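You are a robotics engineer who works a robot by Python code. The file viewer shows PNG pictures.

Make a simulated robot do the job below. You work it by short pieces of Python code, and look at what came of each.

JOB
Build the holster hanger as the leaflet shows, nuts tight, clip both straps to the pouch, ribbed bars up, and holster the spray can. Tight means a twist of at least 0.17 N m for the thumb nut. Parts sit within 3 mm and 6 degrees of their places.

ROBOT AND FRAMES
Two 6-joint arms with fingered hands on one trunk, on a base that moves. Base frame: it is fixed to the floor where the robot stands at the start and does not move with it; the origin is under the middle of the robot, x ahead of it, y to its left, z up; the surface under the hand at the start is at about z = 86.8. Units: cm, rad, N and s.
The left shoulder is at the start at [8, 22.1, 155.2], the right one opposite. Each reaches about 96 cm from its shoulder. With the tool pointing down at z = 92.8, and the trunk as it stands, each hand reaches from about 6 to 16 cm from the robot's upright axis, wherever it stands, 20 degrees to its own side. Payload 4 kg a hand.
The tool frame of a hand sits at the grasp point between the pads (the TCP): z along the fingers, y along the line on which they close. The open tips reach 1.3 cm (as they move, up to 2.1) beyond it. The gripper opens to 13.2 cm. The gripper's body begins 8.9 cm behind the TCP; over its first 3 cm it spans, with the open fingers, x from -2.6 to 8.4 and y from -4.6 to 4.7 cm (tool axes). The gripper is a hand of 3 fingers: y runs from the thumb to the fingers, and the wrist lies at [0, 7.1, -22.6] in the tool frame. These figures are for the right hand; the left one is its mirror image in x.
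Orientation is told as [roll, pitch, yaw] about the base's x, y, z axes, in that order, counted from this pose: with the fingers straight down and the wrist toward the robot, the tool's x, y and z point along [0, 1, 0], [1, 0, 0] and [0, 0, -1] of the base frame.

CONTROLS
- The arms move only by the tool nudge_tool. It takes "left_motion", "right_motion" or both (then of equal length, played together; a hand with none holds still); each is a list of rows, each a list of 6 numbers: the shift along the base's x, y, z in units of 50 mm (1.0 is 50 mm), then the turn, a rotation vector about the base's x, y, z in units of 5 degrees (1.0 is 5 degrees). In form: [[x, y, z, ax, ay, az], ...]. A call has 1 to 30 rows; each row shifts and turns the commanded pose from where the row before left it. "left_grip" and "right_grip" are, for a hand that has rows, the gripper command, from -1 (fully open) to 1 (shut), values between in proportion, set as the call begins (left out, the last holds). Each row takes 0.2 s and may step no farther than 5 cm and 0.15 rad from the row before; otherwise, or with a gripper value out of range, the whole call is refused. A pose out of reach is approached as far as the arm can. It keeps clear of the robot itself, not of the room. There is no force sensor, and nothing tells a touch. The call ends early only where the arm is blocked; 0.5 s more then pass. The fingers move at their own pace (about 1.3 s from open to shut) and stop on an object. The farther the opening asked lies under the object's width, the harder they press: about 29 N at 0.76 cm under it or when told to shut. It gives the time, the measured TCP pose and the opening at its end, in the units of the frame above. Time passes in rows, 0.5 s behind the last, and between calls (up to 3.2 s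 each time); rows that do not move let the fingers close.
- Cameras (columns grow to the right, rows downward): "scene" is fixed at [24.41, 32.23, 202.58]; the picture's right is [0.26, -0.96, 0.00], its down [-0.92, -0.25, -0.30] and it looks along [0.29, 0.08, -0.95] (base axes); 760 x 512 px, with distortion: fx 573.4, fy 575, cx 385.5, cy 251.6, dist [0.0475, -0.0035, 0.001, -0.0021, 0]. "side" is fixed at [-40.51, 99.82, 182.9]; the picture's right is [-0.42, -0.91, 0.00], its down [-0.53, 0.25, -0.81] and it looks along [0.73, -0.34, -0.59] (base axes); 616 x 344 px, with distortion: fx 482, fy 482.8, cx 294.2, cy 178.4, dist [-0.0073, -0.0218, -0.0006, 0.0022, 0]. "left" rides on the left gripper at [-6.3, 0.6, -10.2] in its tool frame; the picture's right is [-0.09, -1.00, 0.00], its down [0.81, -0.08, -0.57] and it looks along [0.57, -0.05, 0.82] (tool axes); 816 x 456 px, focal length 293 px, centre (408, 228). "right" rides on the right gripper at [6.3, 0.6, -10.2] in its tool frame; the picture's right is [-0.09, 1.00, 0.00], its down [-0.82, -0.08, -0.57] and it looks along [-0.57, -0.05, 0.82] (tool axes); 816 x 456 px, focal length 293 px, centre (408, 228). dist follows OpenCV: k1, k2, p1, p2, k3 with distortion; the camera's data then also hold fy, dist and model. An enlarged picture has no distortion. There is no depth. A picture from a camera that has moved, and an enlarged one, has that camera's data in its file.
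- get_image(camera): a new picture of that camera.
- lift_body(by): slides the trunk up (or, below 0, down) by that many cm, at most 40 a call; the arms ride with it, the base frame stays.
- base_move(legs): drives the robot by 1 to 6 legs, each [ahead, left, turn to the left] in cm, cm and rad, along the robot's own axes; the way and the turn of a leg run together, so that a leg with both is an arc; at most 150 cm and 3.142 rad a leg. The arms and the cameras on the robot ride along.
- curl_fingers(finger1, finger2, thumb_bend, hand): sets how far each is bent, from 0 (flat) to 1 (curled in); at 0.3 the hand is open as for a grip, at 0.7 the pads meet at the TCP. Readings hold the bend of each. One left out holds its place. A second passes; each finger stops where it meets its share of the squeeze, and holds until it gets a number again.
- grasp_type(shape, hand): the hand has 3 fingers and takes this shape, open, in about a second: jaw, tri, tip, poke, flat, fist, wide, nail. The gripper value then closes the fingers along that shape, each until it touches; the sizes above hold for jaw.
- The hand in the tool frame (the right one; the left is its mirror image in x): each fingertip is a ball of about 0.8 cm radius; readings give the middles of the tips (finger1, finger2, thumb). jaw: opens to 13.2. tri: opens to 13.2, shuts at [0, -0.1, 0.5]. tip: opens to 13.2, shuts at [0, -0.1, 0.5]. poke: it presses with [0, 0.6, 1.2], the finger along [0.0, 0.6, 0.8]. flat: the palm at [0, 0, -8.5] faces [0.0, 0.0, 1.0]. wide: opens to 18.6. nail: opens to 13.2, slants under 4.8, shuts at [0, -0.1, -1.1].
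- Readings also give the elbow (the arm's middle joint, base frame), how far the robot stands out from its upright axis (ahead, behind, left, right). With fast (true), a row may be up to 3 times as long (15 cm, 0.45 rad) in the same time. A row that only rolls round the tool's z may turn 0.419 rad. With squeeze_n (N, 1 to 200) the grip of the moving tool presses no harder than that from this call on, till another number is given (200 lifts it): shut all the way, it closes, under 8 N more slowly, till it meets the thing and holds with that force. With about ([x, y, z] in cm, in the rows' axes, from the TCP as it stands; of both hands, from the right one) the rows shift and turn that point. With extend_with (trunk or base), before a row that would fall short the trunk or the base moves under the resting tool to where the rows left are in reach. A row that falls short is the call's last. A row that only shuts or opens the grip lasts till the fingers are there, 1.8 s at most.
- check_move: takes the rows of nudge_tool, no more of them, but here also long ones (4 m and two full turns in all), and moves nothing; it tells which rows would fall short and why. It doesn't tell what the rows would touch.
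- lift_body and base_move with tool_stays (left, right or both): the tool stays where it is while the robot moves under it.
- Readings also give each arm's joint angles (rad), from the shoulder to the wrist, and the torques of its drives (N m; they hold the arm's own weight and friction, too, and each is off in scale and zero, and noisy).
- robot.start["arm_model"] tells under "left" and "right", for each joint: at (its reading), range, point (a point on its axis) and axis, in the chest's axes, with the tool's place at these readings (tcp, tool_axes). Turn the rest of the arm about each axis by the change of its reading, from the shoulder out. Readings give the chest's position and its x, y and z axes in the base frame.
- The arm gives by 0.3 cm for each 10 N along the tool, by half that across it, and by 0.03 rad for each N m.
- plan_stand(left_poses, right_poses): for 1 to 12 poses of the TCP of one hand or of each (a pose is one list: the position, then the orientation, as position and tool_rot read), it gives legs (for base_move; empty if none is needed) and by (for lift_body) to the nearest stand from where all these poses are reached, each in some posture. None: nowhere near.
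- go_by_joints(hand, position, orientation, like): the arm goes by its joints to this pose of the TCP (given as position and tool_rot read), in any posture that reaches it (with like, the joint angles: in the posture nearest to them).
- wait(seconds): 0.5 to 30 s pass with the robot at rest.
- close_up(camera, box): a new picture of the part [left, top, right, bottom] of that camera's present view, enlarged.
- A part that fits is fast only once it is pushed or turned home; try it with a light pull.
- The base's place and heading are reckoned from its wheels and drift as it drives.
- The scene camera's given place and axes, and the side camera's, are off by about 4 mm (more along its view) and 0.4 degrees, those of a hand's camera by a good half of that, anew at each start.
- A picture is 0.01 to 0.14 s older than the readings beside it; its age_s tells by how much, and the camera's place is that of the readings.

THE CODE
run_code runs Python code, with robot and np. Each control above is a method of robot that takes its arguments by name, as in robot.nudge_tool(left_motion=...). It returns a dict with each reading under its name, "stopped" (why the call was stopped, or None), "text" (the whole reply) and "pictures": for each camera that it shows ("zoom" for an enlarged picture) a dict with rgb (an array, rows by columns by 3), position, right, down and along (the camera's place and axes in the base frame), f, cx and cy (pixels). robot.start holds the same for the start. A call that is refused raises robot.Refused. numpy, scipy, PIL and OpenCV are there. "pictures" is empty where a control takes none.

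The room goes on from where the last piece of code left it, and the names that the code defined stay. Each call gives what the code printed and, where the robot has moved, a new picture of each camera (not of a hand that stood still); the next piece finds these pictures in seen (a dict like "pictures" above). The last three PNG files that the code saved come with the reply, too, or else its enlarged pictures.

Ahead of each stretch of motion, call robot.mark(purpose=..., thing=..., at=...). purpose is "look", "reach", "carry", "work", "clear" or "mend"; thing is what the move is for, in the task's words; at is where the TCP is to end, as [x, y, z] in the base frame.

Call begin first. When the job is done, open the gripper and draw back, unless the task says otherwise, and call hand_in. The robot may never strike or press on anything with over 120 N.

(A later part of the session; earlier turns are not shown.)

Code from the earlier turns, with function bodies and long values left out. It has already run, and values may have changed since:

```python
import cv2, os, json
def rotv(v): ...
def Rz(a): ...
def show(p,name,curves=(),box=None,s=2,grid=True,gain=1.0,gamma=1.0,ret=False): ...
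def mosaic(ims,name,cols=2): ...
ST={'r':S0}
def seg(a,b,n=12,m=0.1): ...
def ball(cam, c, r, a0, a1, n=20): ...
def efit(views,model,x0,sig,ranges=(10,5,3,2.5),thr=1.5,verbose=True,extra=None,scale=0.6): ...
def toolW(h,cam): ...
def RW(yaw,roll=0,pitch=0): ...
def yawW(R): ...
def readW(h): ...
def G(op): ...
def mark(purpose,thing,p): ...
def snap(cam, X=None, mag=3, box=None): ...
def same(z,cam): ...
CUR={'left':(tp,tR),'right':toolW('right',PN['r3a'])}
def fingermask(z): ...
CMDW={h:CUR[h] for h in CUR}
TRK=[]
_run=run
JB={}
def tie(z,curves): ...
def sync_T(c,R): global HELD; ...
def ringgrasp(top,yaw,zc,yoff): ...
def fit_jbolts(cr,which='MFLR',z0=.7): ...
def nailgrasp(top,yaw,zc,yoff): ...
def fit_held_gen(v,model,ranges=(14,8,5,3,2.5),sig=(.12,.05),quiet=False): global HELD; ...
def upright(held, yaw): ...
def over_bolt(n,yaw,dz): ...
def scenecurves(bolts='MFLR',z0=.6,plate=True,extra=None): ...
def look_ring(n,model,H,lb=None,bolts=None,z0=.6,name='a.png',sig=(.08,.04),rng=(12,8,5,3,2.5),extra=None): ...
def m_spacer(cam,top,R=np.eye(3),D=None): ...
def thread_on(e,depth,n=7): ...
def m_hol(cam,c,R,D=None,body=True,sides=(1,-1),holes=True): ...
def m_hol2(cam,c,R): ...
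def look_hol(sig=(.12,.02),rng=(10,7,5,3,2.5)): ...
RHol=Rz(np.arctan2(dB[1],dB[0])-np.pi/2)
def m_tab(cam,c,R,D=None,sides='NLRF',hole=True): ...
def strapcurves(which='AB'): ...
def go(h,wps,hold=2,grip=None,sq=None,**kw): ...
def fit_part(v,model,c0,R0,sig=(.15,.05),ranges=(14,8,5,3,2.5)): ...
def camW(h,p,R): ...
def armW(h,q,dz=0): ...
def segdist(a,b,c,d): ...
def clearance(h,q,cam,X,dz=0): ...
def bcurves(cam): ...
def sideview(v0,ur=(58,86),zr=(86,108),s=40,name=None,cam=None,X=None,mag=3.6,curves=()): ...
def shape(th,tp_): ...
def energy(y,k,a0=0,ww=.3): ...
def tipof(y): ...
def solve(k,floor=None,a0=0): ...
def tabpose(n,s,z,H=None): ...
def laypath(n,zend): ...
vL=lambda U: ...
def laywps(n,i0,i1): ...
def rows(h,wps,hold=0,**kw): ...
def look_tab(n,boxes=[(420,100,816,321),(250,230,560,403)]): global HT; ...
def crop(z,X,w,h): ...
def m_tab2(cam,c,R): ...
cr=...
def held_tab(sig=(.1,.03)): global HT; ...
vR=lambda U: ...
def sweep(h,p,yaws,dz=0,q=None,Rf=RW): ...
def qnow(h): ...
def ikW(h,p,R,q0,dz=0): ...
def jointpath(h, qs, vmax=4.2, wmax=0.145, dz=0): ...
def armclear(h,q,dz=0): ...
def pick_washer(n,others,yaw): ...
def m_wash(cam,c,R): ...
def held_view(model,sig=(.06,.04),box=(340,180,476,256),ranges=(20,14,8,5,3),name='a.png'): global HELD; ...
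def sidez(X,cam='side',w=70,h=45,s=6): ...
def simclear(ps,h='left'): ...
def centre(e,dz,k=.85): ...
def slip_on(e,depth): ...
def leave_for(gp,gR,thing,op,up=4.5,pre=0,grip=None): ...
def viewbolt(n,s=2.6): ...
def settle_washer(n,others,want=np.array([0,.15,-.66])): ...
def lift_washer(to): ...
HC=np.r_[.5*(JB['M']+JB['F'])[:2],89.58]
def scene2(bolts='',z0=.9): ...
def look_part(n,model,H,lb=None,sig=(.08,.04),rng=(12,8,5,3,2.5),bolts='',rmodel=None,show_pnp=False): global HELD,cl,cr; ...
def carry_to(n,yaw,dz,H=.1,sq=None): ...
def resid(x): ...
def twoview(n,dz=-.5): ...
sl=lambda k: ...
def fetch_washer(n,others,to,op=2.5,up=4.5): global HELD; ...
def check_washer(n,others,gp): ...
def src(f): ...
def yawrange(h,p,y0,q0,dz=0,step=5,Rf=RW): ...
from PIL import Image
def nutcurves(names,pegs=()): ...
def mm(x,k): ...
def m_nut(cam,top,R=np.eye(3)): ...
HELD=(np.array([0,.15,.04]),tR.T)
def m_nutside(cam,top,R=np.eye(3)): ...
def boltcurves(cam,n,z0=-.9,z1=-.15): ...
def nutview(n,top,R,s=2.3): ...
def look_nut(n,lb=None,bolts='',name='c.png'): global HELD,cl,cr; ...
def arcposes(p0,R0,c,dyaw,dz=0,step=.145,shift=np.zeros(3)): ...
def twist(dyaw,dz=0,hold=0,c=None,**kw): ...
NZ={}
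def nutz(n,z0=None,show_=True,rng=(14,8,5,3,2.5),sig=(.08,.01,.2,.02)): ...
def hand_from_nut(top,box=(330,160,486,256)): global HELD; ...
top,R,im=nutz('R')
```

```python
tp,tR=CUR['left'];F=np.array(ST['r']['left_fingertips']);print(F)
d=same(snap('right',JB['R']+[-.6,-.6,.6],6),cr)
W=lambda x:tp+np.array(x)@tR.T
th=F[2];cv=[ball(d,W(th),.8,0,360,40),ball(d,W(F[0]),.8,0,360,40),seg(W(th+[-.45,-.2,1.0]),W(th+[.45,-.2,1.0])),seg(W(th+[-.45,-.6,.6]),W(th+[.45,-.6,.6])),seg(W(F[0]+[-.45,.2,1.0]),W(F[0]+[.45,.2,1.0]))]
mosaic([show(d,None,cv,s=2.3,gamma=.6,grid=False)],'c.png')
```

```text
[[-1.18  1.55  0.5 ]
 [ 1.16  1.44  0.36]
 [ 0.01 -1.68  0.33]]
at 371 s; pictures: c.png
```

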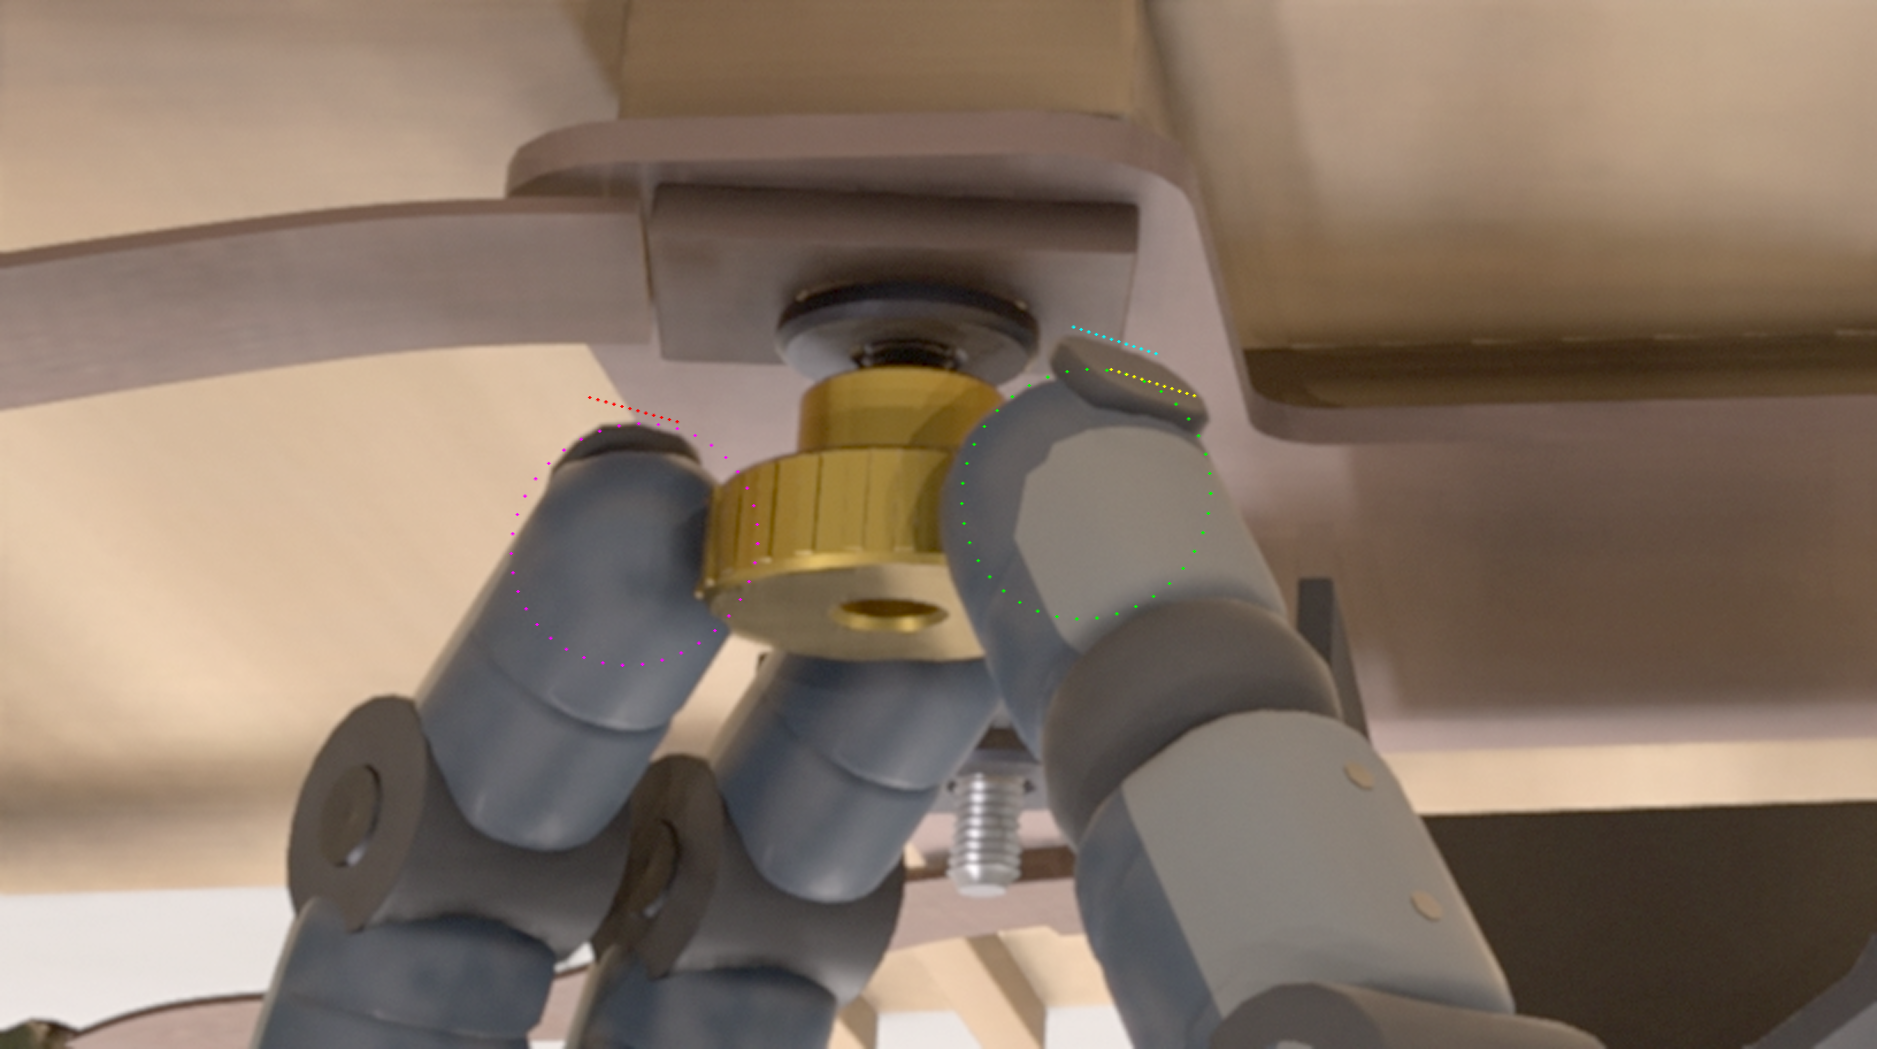

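```python
COP=2.9;TN=np.array([0,-2.5,1.40])   # thumb tip in the tool at this opening
def crankpose(n,yaw,ang,r,z):
    R=RW(yaw);X=np.r_[JB[n][:2]+r*np.array([np.cos(np.radians(ang)),np.sin(np.radians(ang))]),z];return X-R@TN,R
tp,tR=CUR['left'];top=np.r_[JB['R'][:2],NZ['R']]
p1,R1=crankpose('R',95,275,.8,top[2]+.2)
up=tp+[0,0,p1[2]+.2-tp[2]]
wps=[(tp,tR),(tp,tR),(tp+[0,0,.8],tR),(up,Rz(.06)@tR)]
n=6
for k in range(1,n+1): wps.append((up+(p1+[0,0,.2]-up)*k/n,RW(yawW(tR)+3.4+(95-3.4-yawW(tR))*k/n)))
wps.append((p1,R1))
rows('left',wps,hold=0,grip={'left':G(COP)},sq=20)
print(ST['r']['left_fingertips'],ST['r']['left_joint torques'])
def thumbview(n,s=2.2):
    tp,tR=CUR['left'];F=np.array(ST['r']['left_fingertips']);W=lambda x:tp+np.array(x)@tR.T
    d=same(snap('right',JB[n]+[0,0,1.],6),cr)
    return show(d,None,[seg(W(TN+[-.3,0,0]),W(TN+[.3,0,0])),ball(d,W(F[2]),.8,0,360,30)],s=s,box=crop(d,JB[n]+[0,0,1.],190,145),gamma=.7,grid=False)
top,R,im=nutz('R');mosaic([im,thumbview('R')],'a.png')
```

```text
left at [ 65.88 -16.23  92.75] yaw 94.9 off [-0.1  -0.03  0.06] [-0.06 -0.   -0.09] open 2.84 t 374.2 chest z 139.43
[[-1.12, 2.21, 0.5], [1.17, 2.31, 0.64], [-0.01, -2.46, 0.52]] [-0.73, 15.72, -0.12, 7.76, 0.23, 0.56, -0.12]
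fit ['128/204 med 0.59']
nut R top [ 66.115 -17.895  91.059] bottom-tip -0.549 tilt [1.6 0.6]
at 374 s; pictures: scene, left, side, a.png
```

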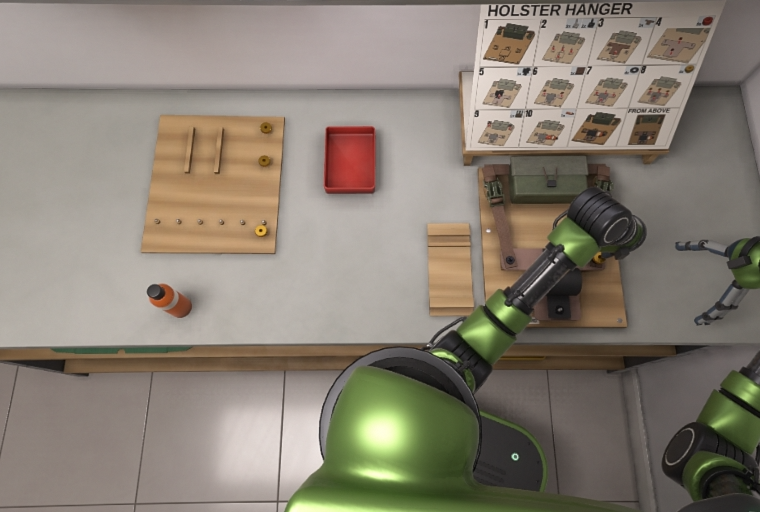

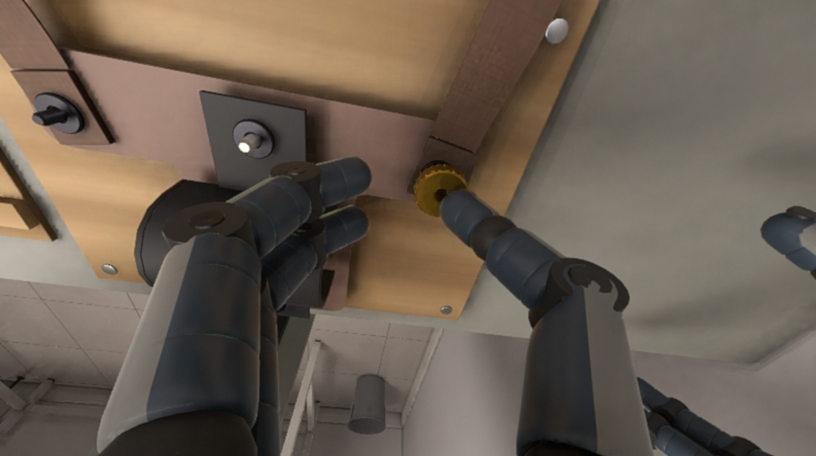

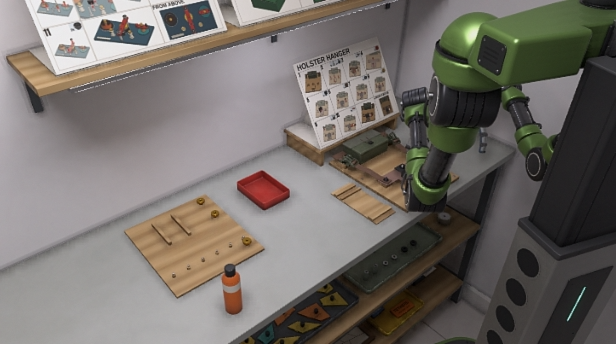

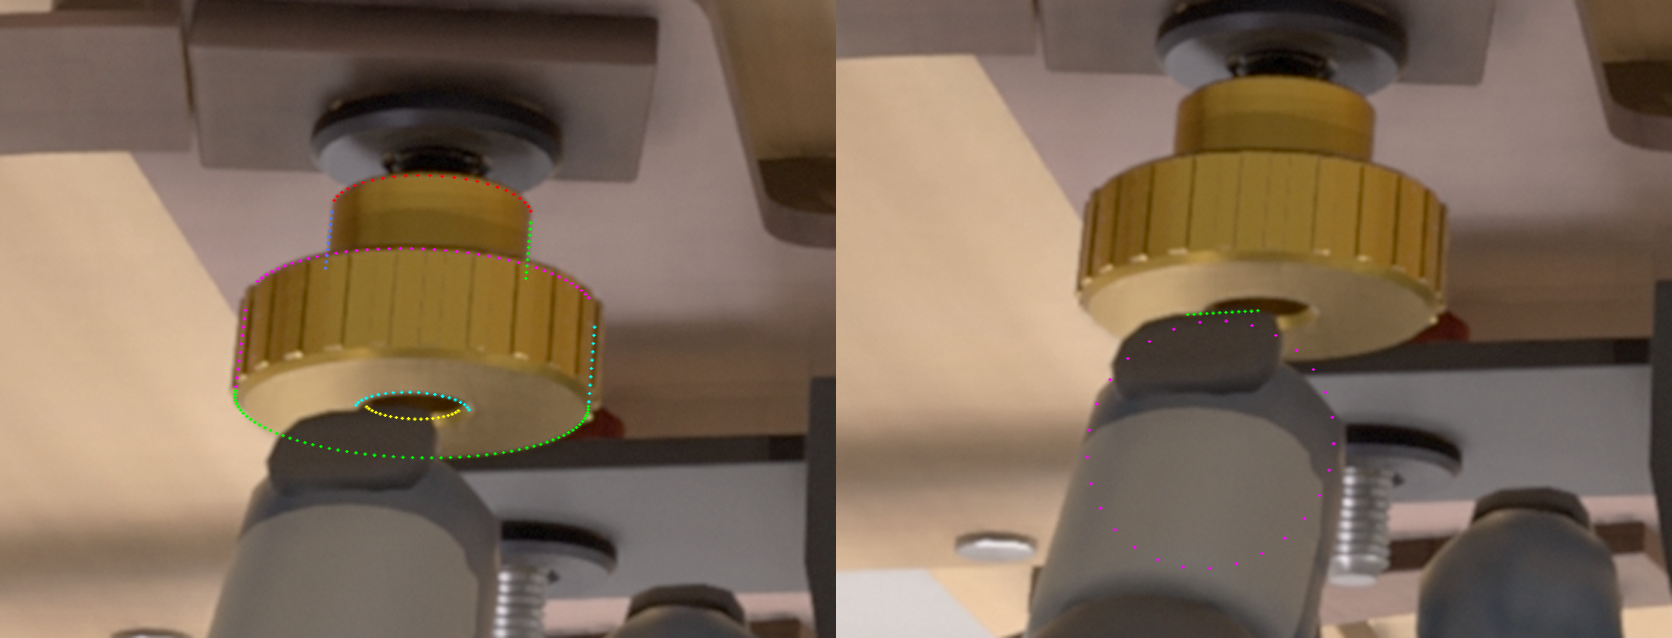

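```python
hand_from_nut(top,box=(370,140,526,236))
def crank(n,a0,turns,press,r=.85,npr=10,eff=.8,touch=True,hold=0):
    tp,tR=CUR['left'];yaw=yawW(tR);z=NZ[n]-press;wps=[]
    if touch: wps+=[crankpose(n,yaw,a0,r-.05,z)]
    for k in range(1,int(round(turns*npr))+1):
        wps.append(crankpose(n,yaw,a0-360*k/npr,r,z-.1*eff*k/npr))
    wps=[(p+RW(yaw)@TN-tR@TN,tR) for p,_ in wps]
    for i in range(0,len(wps),30): rows('left',wps[i:i+30])
    print(ST['r']['left_fingertips'],ST['r']['left_joint torques'])
    return (a0-360*turns)%360
tp,tR=CUR['left'];print(tp+tR@TN-top)
ANG=crank('R',275,2,.2)
top,R,im=nutz('R',z0=NZ['R']-.12);mosaic([im,thumbview('R')],'c.png')
```

```text
fit ['65/140 med 0.42']
part at [ 65.946 -18.089  91.262] rot [ 0.2 -0.6 -0. ] moved [0.014 0.001 0.013]
nut in tool [-0.002 -1.701  1.616] tool [ 65.979 -16.197  92.673] vs CUR [ 0.     0.002 -0.015] vs cmd [0.129 0.423 0.035]
[ 0.066 -0.796  0.217]
left at [ 66.07 -16.13  92.36] yaw 94.9 off [0.07 0.12 0.26] [-0.47 -0.47  0.11] open 2.85 t 379.0 chest z 139.54
[[-1.12, 2.21, 0.5], [1.21, 2.18, 0.48], [0.04, -2.1, 0.31]] [-1.1, 11.41, -0.25, 5.02, 0.14, 0.21, -0.06]
fit ['87/204 med 0.96']
nut R top [ 66.222 -17.895  90.987] bottom-tip -0.621 tilt [ 3.7 -0. ]
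at 379 s; pictures: scene, left, side, c.png
```

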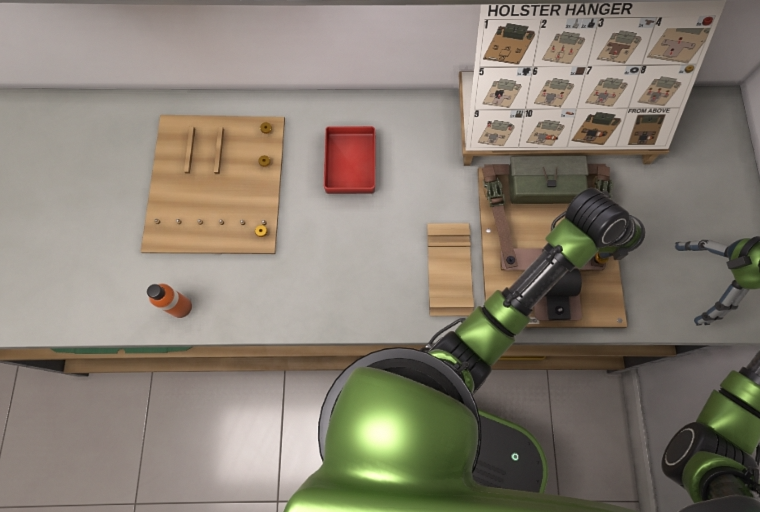

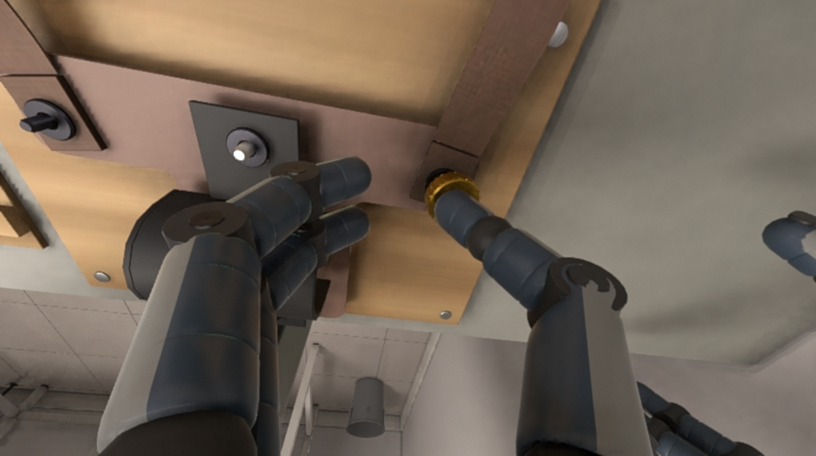

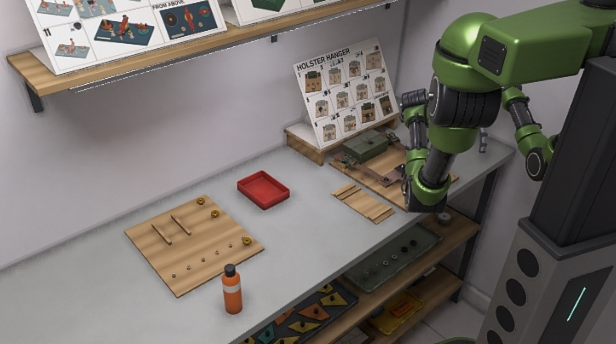

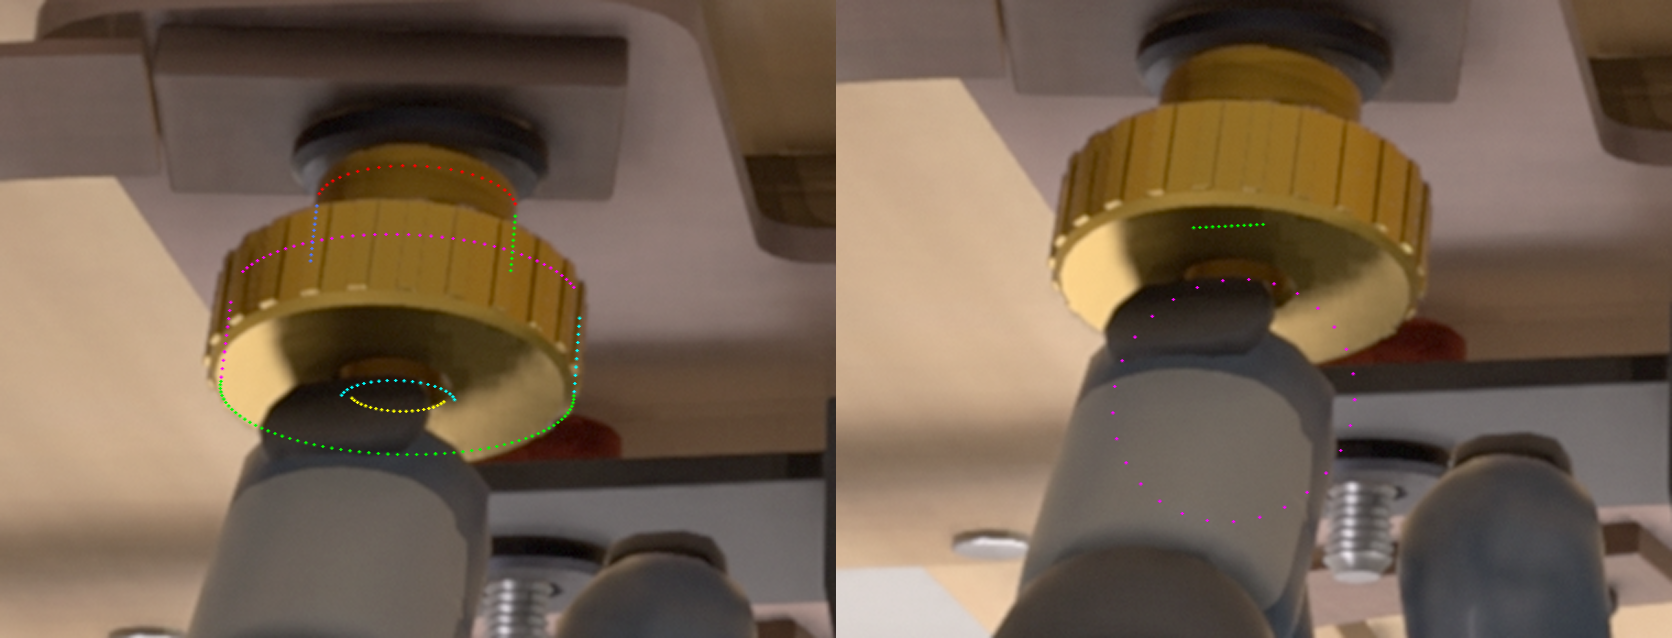

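```python
d=same(snap('right',JB['R']+[0,0,-.6],4),cr)
b=snap('left',box=[380,110,540,236])
mosaic([show(d,None,scene2('',1.7)(d)+boltcurves(d,'R'),s=2.3,gamma=.6,grid=False)],'a.png')
mosaic([show(b,None,[],s=1.6,gamma=.6,grid=False)],'d.png')
```

```text
at 379 s; pictures: a.png, d.png
```

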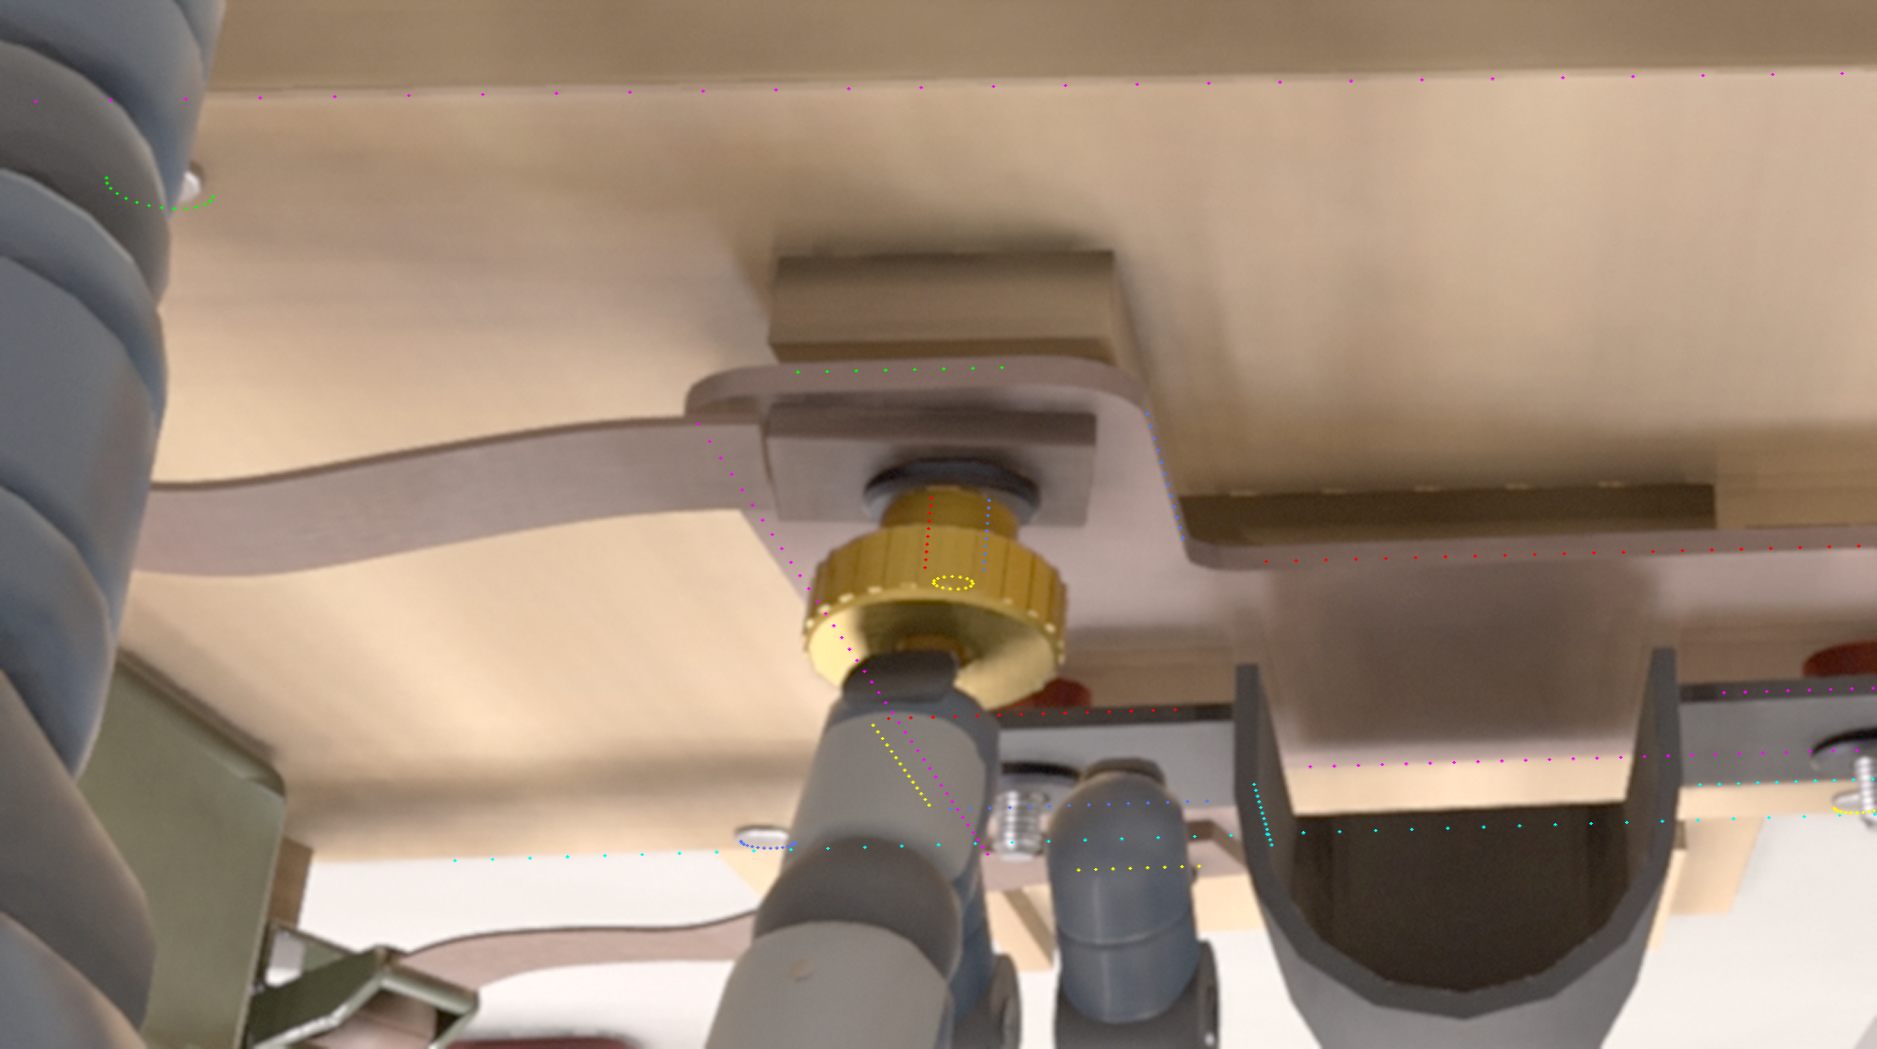

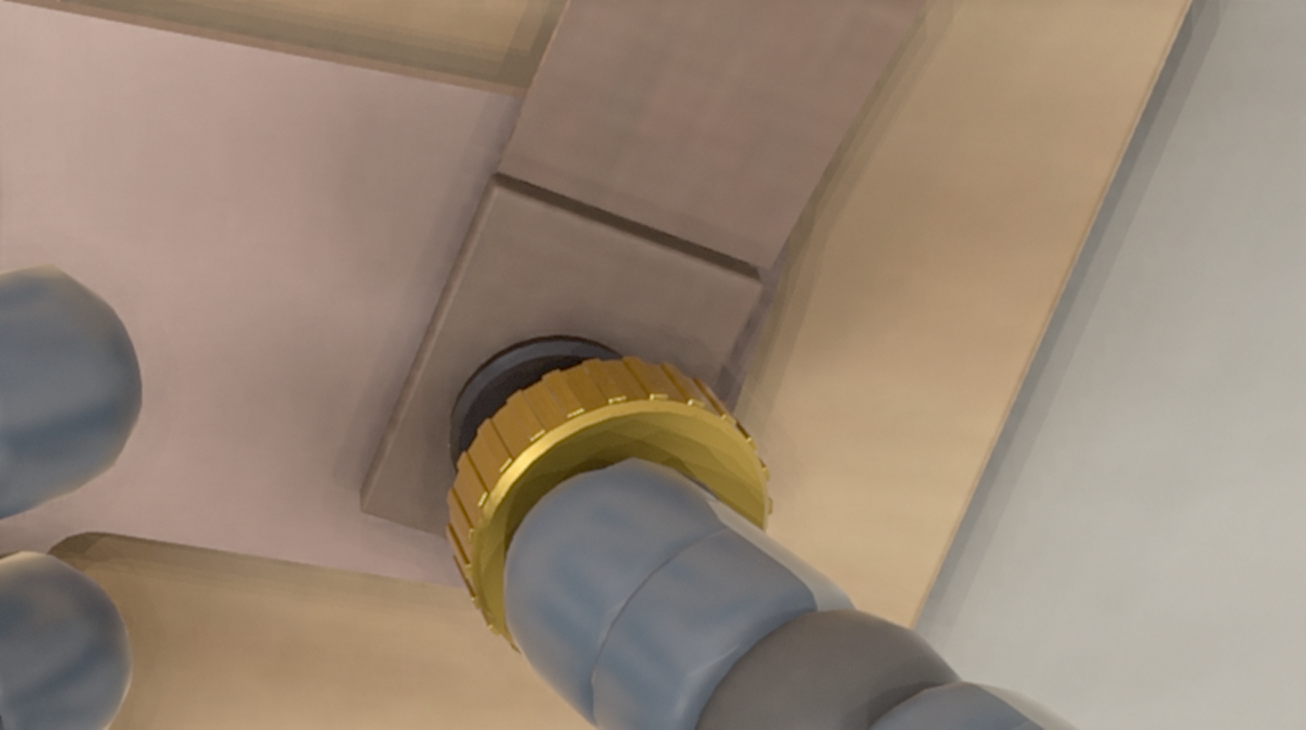

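```python
tp,tR=CUR['left']
mark('mend','thumb nut on bolt R (bolt rocked by the thumb)',tp+[0,.6,.8])
rows('left',[(tp+[-.1,.45,.12],tR),(tp+[-.1,.65,.35],tR),(tp+[-.1,.6,.8],tR)],hold=0)
print(ST['r']['left_fingertips'],ST['r']['left_joint torques'])
top,R,im=nutz('R',z0=91.03,sig=(.15,.05,.2,.05),rng=(20,14,8,5,3,2.5))
d=same(snap('right',JB['R']+[0,0,-.6],4),cr)
mosaic([im,show(d,None,scene2('',1.7)(d)+boltcurves(d,'R'),s=1.3,gamma=.6,grid=False)],'c.png')
```

```text
left at [ 65.72 -15.5   92.88] yaw 94.9 off [-0.18  0.15 -0.02] [-0.01 -0.43  0.11] open 2.98 t 380.4 chest z 139.46
[[-1.12, 2.21, 0.5], [1.21, 2.18, 0.48], [0.03, -2.58, 0.49]] [-0.68, 15.48, -0.22, 7.99, 0.24, 0.4, -0.06]
fit ['142/204 med 0.68']
nut R top [ 66.094 -18.002  91.065] bottom-tip -0.544 tilt [ 1.6 -0.4]
at 380 s; pictures: scene, left, side
```

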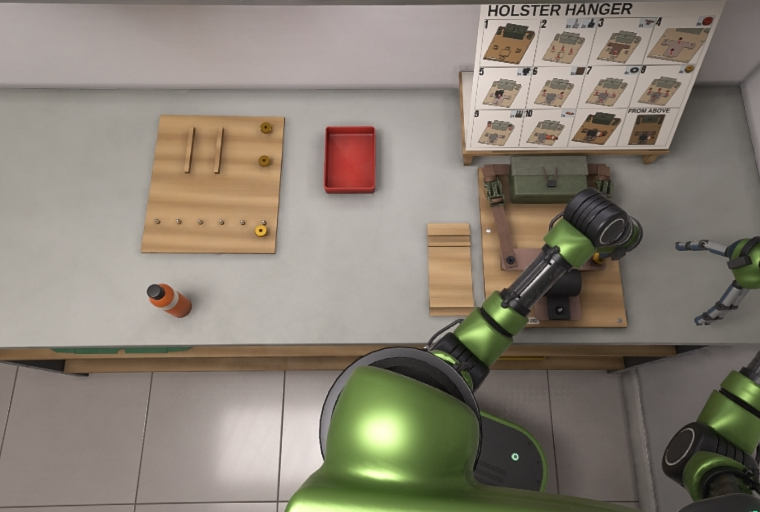

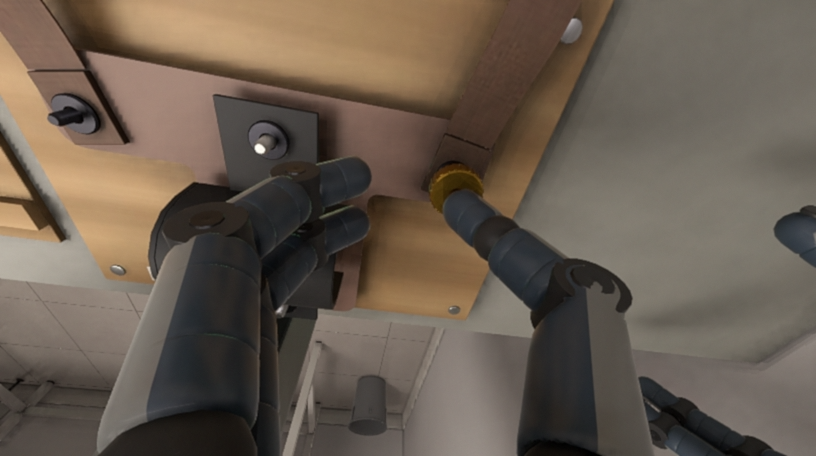

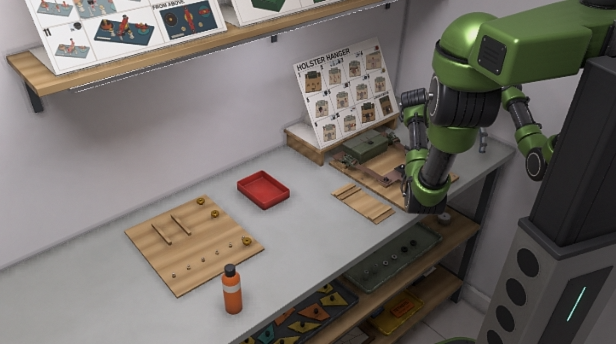

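```python
_mos=mosaic;PN=[0]
def pic(ims,cols=2):
    PN[0]+=1;_mos(ims,'p%d.png'%PN[0],cols)
pic([im,show(d,None,scene2('',1.7)(d)+boltcurves(d,'R'),s=1.3,gamma=.6,grid=False)])
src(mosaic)
def rr(h,p,y0,dz):
    o=yawrange(h,p,y0,qnow(h),dz,step=4)
    return o
for dz in(8,12,14,16,18):
    for n in 'RL':
        o=rr('left',JB[n]+[0,0,.9],95,dz);ks=sorted(o)
        print(dz,n,' '.join('%d:%.2f'%(k,o[k][0]) for k in ks[::3]),'| j5',' '.join('%.1f'%o[k][1][5] for k in ks[::3]))
```

```text
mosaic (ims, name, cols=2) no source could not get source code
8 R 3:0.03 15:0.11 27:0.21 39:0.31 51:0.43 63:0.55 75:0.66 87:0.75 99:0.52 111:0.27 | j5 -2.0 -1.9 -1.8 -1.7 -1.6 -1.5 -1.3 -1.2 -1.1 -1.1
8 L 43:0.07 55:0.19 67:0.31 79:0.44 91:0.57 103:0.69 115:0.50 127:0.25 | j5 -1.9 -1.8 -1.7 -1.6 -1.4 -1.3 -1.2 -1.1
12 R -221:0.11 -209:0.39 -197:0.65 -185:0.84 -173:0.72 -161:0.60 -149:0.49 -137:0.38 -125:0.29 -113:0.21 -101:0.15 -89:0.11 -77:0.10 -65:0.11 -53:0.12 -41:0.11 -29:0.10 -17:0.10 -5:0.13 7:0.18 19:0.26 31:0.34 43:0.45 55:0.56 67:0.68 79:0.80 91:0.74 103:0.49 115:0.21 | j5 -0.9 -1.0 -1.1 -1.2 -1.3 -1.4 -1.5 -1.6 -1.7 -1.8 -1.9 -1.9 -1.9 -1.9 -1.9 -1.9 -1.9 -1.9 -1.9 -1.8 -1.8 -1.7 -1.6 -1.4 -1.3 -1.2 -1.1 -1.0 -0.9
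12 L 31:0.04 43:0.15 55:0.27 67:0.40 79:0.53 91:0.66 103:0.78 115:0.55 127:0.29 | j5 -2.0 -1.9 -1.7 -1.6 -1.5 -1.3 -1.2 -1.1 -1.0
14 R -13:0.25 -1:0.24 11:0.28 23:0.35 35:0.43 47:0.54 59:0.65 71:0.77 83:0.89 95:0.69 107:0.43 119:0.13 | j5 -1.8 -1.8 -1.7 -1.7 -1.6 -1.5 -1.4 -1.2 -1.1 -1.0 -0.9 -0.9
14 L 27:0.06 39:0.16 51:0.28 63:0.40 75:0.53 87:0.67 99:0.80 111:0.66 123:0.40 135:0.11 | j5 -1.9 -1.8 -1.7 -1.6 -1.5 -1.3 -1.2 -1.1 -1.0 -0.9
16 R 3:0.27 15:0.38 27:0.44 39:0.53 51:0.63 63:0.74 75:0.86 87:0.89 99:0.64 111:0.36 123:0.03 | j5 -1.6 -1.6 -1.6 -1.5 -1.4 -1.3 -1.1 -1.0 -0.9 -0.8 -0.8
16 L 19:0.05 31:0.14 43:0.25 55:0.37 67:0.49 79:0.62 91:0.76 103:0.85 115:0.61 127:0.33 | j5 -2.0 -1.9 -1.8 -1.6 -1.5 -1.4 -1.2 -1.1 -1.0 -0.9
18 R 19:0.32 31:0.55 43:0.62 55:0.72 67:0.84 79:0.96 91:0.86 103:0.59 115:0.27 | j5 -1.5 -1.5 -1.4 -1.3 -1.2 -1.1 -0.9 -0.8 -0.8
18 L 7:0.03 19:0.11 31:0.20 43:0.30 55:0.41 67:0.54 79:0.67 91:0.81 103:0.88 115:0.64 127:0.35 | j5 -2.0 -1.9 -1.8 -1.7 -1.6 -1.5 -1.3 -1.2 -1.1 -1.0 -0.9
at 380 s; pictures: none, as the robot has not moved
```

```python
def pic(ims,cols=2):
    ims=[np.asarray(i) for i in ims];rws=[]
    for k in range(0,len(ims),cols):
        r=ims[k:k+cols];h=max(i.shape[0] for i in r);rws.append(np.hstack([np.pad(i,((0,h-i.shape[0]),(0,4),(0,0))) for i in r]))
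    w=max(r.shape[1] for r in rws);o=np.vstack([np.pad(r,((0,0),(0,w-r.shape[1]),(0,0))) for r in rws])
    f=min(1,1990/max(o.shape[:2]))
    if f<1:o=cv2.resize(o,None,fx=f,fy=f,interpolation=cv2.INTER_AREA)
    PN[0]+=1;Image.fromarray(o.astype(np.uint8)).save('p%d.png'%PN[0])
pic([im,show(d,None,scene2('',1.7)(d)+boltcurves(d,'R'),s=1.3,gamma=.6,grid=False)])
```

```text
at 380 s; pictures: p2.png
```

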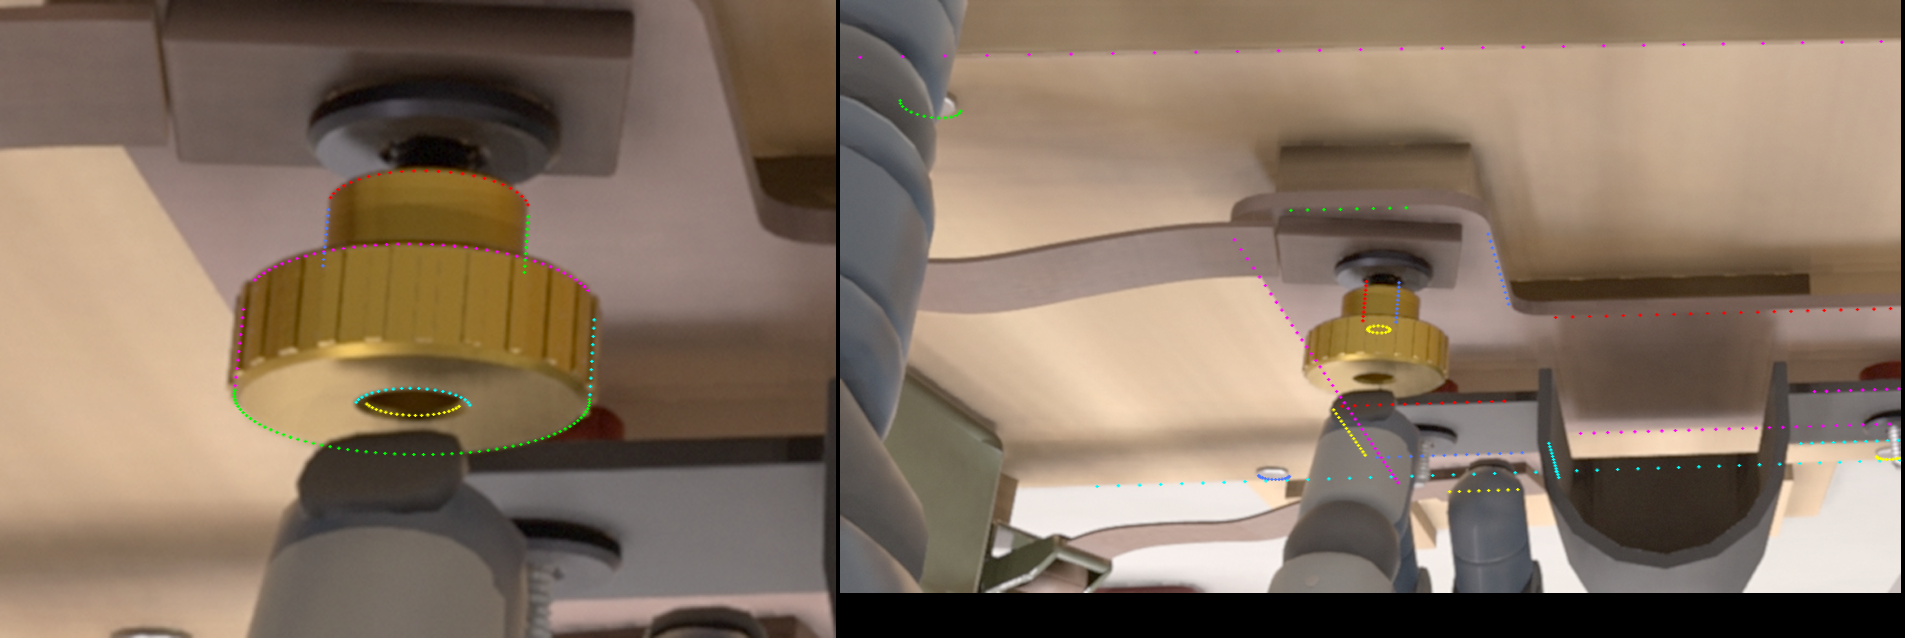

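```python
z=snap('left',box=[130,110,690,423]);tp,tR=toolW('left',z);W=lambda x:tp+np.array(x,float)@tR.T
cv=[]
for xx in(-1.2,0):
    ys=np.arange(1,8) if xx else -np.arange(1,8)
    for y in ys: cv.append(W([[xx,y,zz] for zz in np.arange(.5,-7,-1)]))
F=np.array(ST['r']['left_fingertips']);print(F)
def chain(F):
    out=[]
    for i,f in enumerate(F):
        s=1 if i<2 else -1
        out.append(np.array([f,f+[0,s*1.75,-1.7],f+[0,s*3.4,-4.2]]))
    return out
cv2_=[ball(z,W(p),r,0,360,40) for c in chain(F) for p,r in zip(c,(.8,.9,1.1))]
pic([show(z,None,cv2_,s=2.3,gamma=.6,grid=False)])
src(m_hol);print(HC,RHol)
```

```text
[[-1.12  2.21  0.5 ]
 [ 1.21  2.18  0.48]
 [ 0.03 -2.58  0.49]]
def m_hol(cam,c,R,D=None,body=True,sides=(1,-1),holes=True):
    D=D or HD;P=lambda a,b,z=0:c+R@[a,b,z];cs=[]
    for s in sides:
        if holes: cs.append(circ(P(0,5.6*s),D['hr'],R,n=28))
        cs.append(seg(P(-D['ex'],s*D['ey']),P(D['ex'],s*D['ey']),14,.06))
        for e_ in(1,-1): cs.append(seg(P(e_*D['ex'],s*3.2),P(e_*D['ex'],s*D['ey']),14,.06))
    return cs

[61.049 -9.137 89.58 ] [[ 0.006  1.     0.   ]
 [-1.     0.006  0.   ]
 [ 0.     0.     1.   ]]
at 380 s; pictures: p3.png
```

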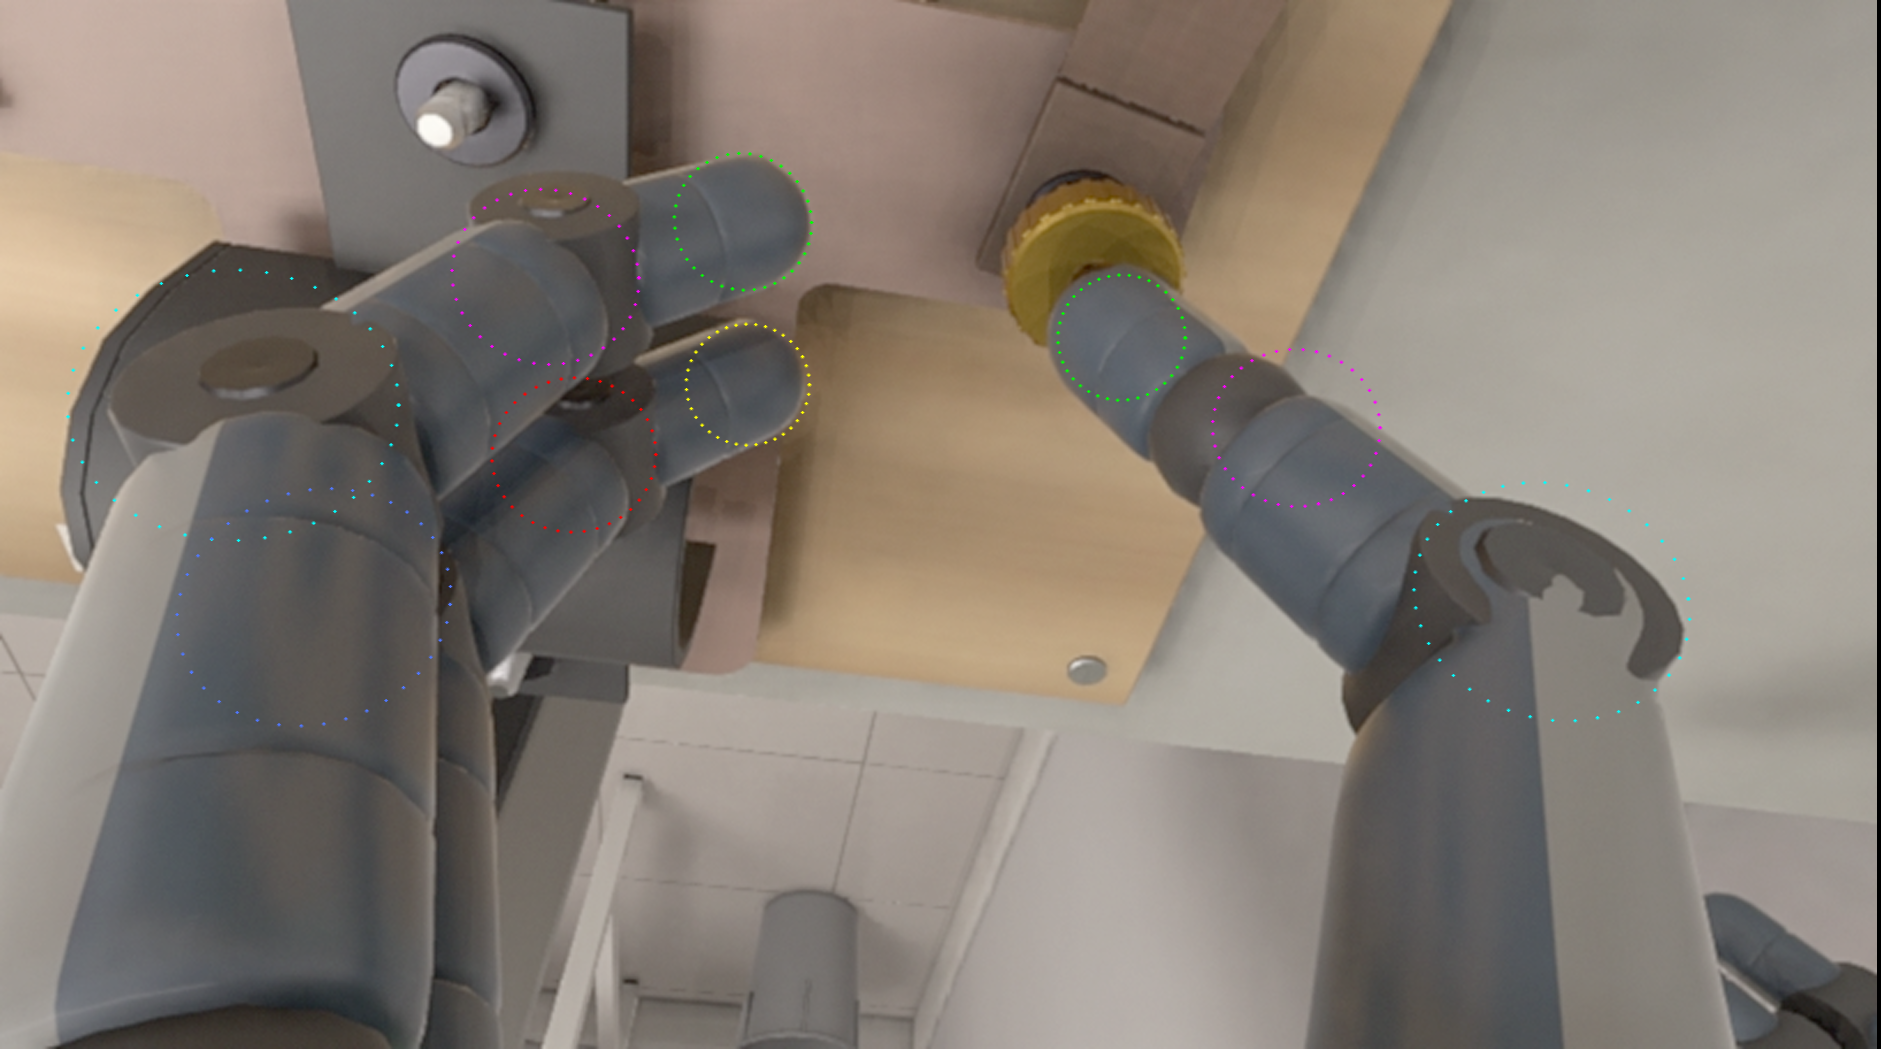

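```python
def fingers(op):
    yb=op/2+.72;out=[]
    for x in(-1.2,1.2):
        f=np.array([x,yb,.48]);out.append((np.array([f,f+[0,1.7,-1.65],f+[0,3.3,-4.2]]),(.8,.95,1.15)))
    f=np.array([0,-yb-.18,.42]);out.append((np.array([f,f+[0,-1.3,-1.3],f+[0,-3.2,-4.0]]),(.88,.95,1.15)))
    return out
def holdist(P):
    a=P[:,0]-HC[0];zz=np.maximum(P[:,2]-90.7,0);d=np.hypot(a,zz)-2.68;e=np.maximum(np.maximum(-13.05-P[:,1],P[:,1]+5.0),0)
    return np.where(e>0,np.hypot(np.maximum(d,0),e),d)
def handclear(p,R,op,f=holdist):
    m=9
    for c,r in fingers(op):
        t=np.linspace(0,2,21);P=np.array([np.interp(t,[0,1,2],c[:,k]) for k in range(3)]).T;rr_=np.interp(t,[0,1,2],r)
        m=min(m,(f(p+P@R.T)-rr_).min())
    return m
def nutpose(n,yaw,ztop,c=None):
    R=RW(yaw);return np.r_[(JB[n] if c is None else c)[:2],ztop]-R@[0,.15,.08],R
for n in 'MFRL':
    for op in(1.85,2.7):
        print(n,op,' '.join('%d:%.2f'%(y,handclear(*nutpose(n,y,JB[n][2]+.6),op)) for y in (range(20,165,10) if n in 'MF' else range(-220,130,30))))
for dz in(0,4,8,12,16,19):
    s=''
    for n in 'LMRF':
        o=yawrange('left',JB[n]+[0,0,.8],95,qnow('left'),dz,step=2);k=[y for y in o if o[y][0]>.1];s+=' %s %s'%(n,(min(k),max(k)))
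    s+=' | right'
    for n in 'LMRF':
        o=yawrange('right',JB[n]+[0,0,.8],-120,qnow('right'),dz,step=2);k=[y for y in o if o[y][0]>.1];s+=' %s %s'%(n,(min(k),max(k)))
    print(dz,s,'park',ikW('right',*CUR['right'],qnow('right'),dz)[1:])
```

```text
M 1.85 20:-0.61 30:-0.41 40:-0.13 50:0.23 60:0.66 70:1.14 80:1.20 90:0.92 100:0.61 110:0.25 120:-0.08 130:-0.36 140:-0.55 150:-0.66 160:-0.70
M 2.7 20:-0.93 30:-0.72 40:-0.41 50:-0.01 60:0.47 70:1.01 80:1.27 90:0.92 100:0.53 110:0.12 120:-0.27 130:-0.57 140:-0.79 150:-0.93 160:-0.98
F 1.85 20:-0.69 30:-0.66 40:-0.55 50:-0.35 60:-0.08 70:0.25 80:0.61 90:0.92 100:1.20 110:1.15 120:0.67 130:0.24 140:-0.12 150:-0.41 160:-0.61
F 2.7 20:-0.97 30:-0.92 40:-0.79 50:-0.57 60:-0.26 70:0.12 80:0.54 90:0.92 100:1.27 110:1.01 120:0.47 130:-0.00 140:-0.40 150:-0.71 160:-0.93
R 1.85 -220:0.64 -190:1.87 -160:3.47 -130:4.05 -100:2.47 -70:0.79 -40:0.76 -10:2.91 20:3.87 50:2.89 80:1.47 110:0.64
R 2.7 -220:0.30 -190:1.77 -160:3.58 -130:4.08 -100:2.39 -70:0.53 -40:0.48 -10:2.84 20:4.07 50:2.91 80:1.33 110:0.30
L 1.85 -220:3.96 -190:3.02 -160:1.11 -130:0.70 -100:0.61 -70:1.80 -40:3.08 -10:4.02 20:1.96 50:0.33 80:1.17 110:2.90
L 2.7 -220:4.22 -190:3.06 -160:0.93 -130:0.37 -100:0.32 -70:1.75 -40:3.13 -10:4.24 20:1.82 50:0.01 80:0.98 110:2.87
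0  L (63, 131) M (51, 123) R (35, 115) F (47, 111) | right L (-148, -70) M (-158, -82) R (-168, -92) F (-156, -90) park (np.float64(8.304856542639411e-08), np.float64(0.3081088817210924))
4  L (55, 133) M (43, 123) R (25, 117) F (39, 113) | right L (-150, -60) M (-158, -74) R (-168, -84) F (-156, -82) park (np.float64(5.6231878710642556e-05), np.float64(0.38185396097033486))
8  L (47, 133) M (35, 125) R (13, 117) F (31, 113) | right L (-150, -50) M (-160, -64) R (-170, -74) F (-158, -74) park (np.float64(2.577444956680877e-07), np.float64(0.4586191076707058))
12  L (37, 133) M (23, 125) R (-221, 119) F (21, 115) | right L (-150, -32) M (-160, -52) R (-170, -62) F (-158, -66) park (np.float64(5.067137208609194e-06), np.float64(0.5405775549983485))
16  L (27, 135) M (9, 127) R (3, 119) F (11, 115) | right L (-152, -20) M (-162, 180) R (-172, 170) F (-158, -54) park (np.float64(5.79361657612227e-05), np.float64(0.6314237634710702))
19  L (13, 135) M (-215, 127) R (25, 121) F (1, 117) | right L (-152, -46) M (-162, -32) R (-172, -34) F (-160, -44) park (np.float64(1.7024323976122855e-07), np.float64(0.7094675867926914))
at 380 s; pictures: none, as the robot has not moved
```

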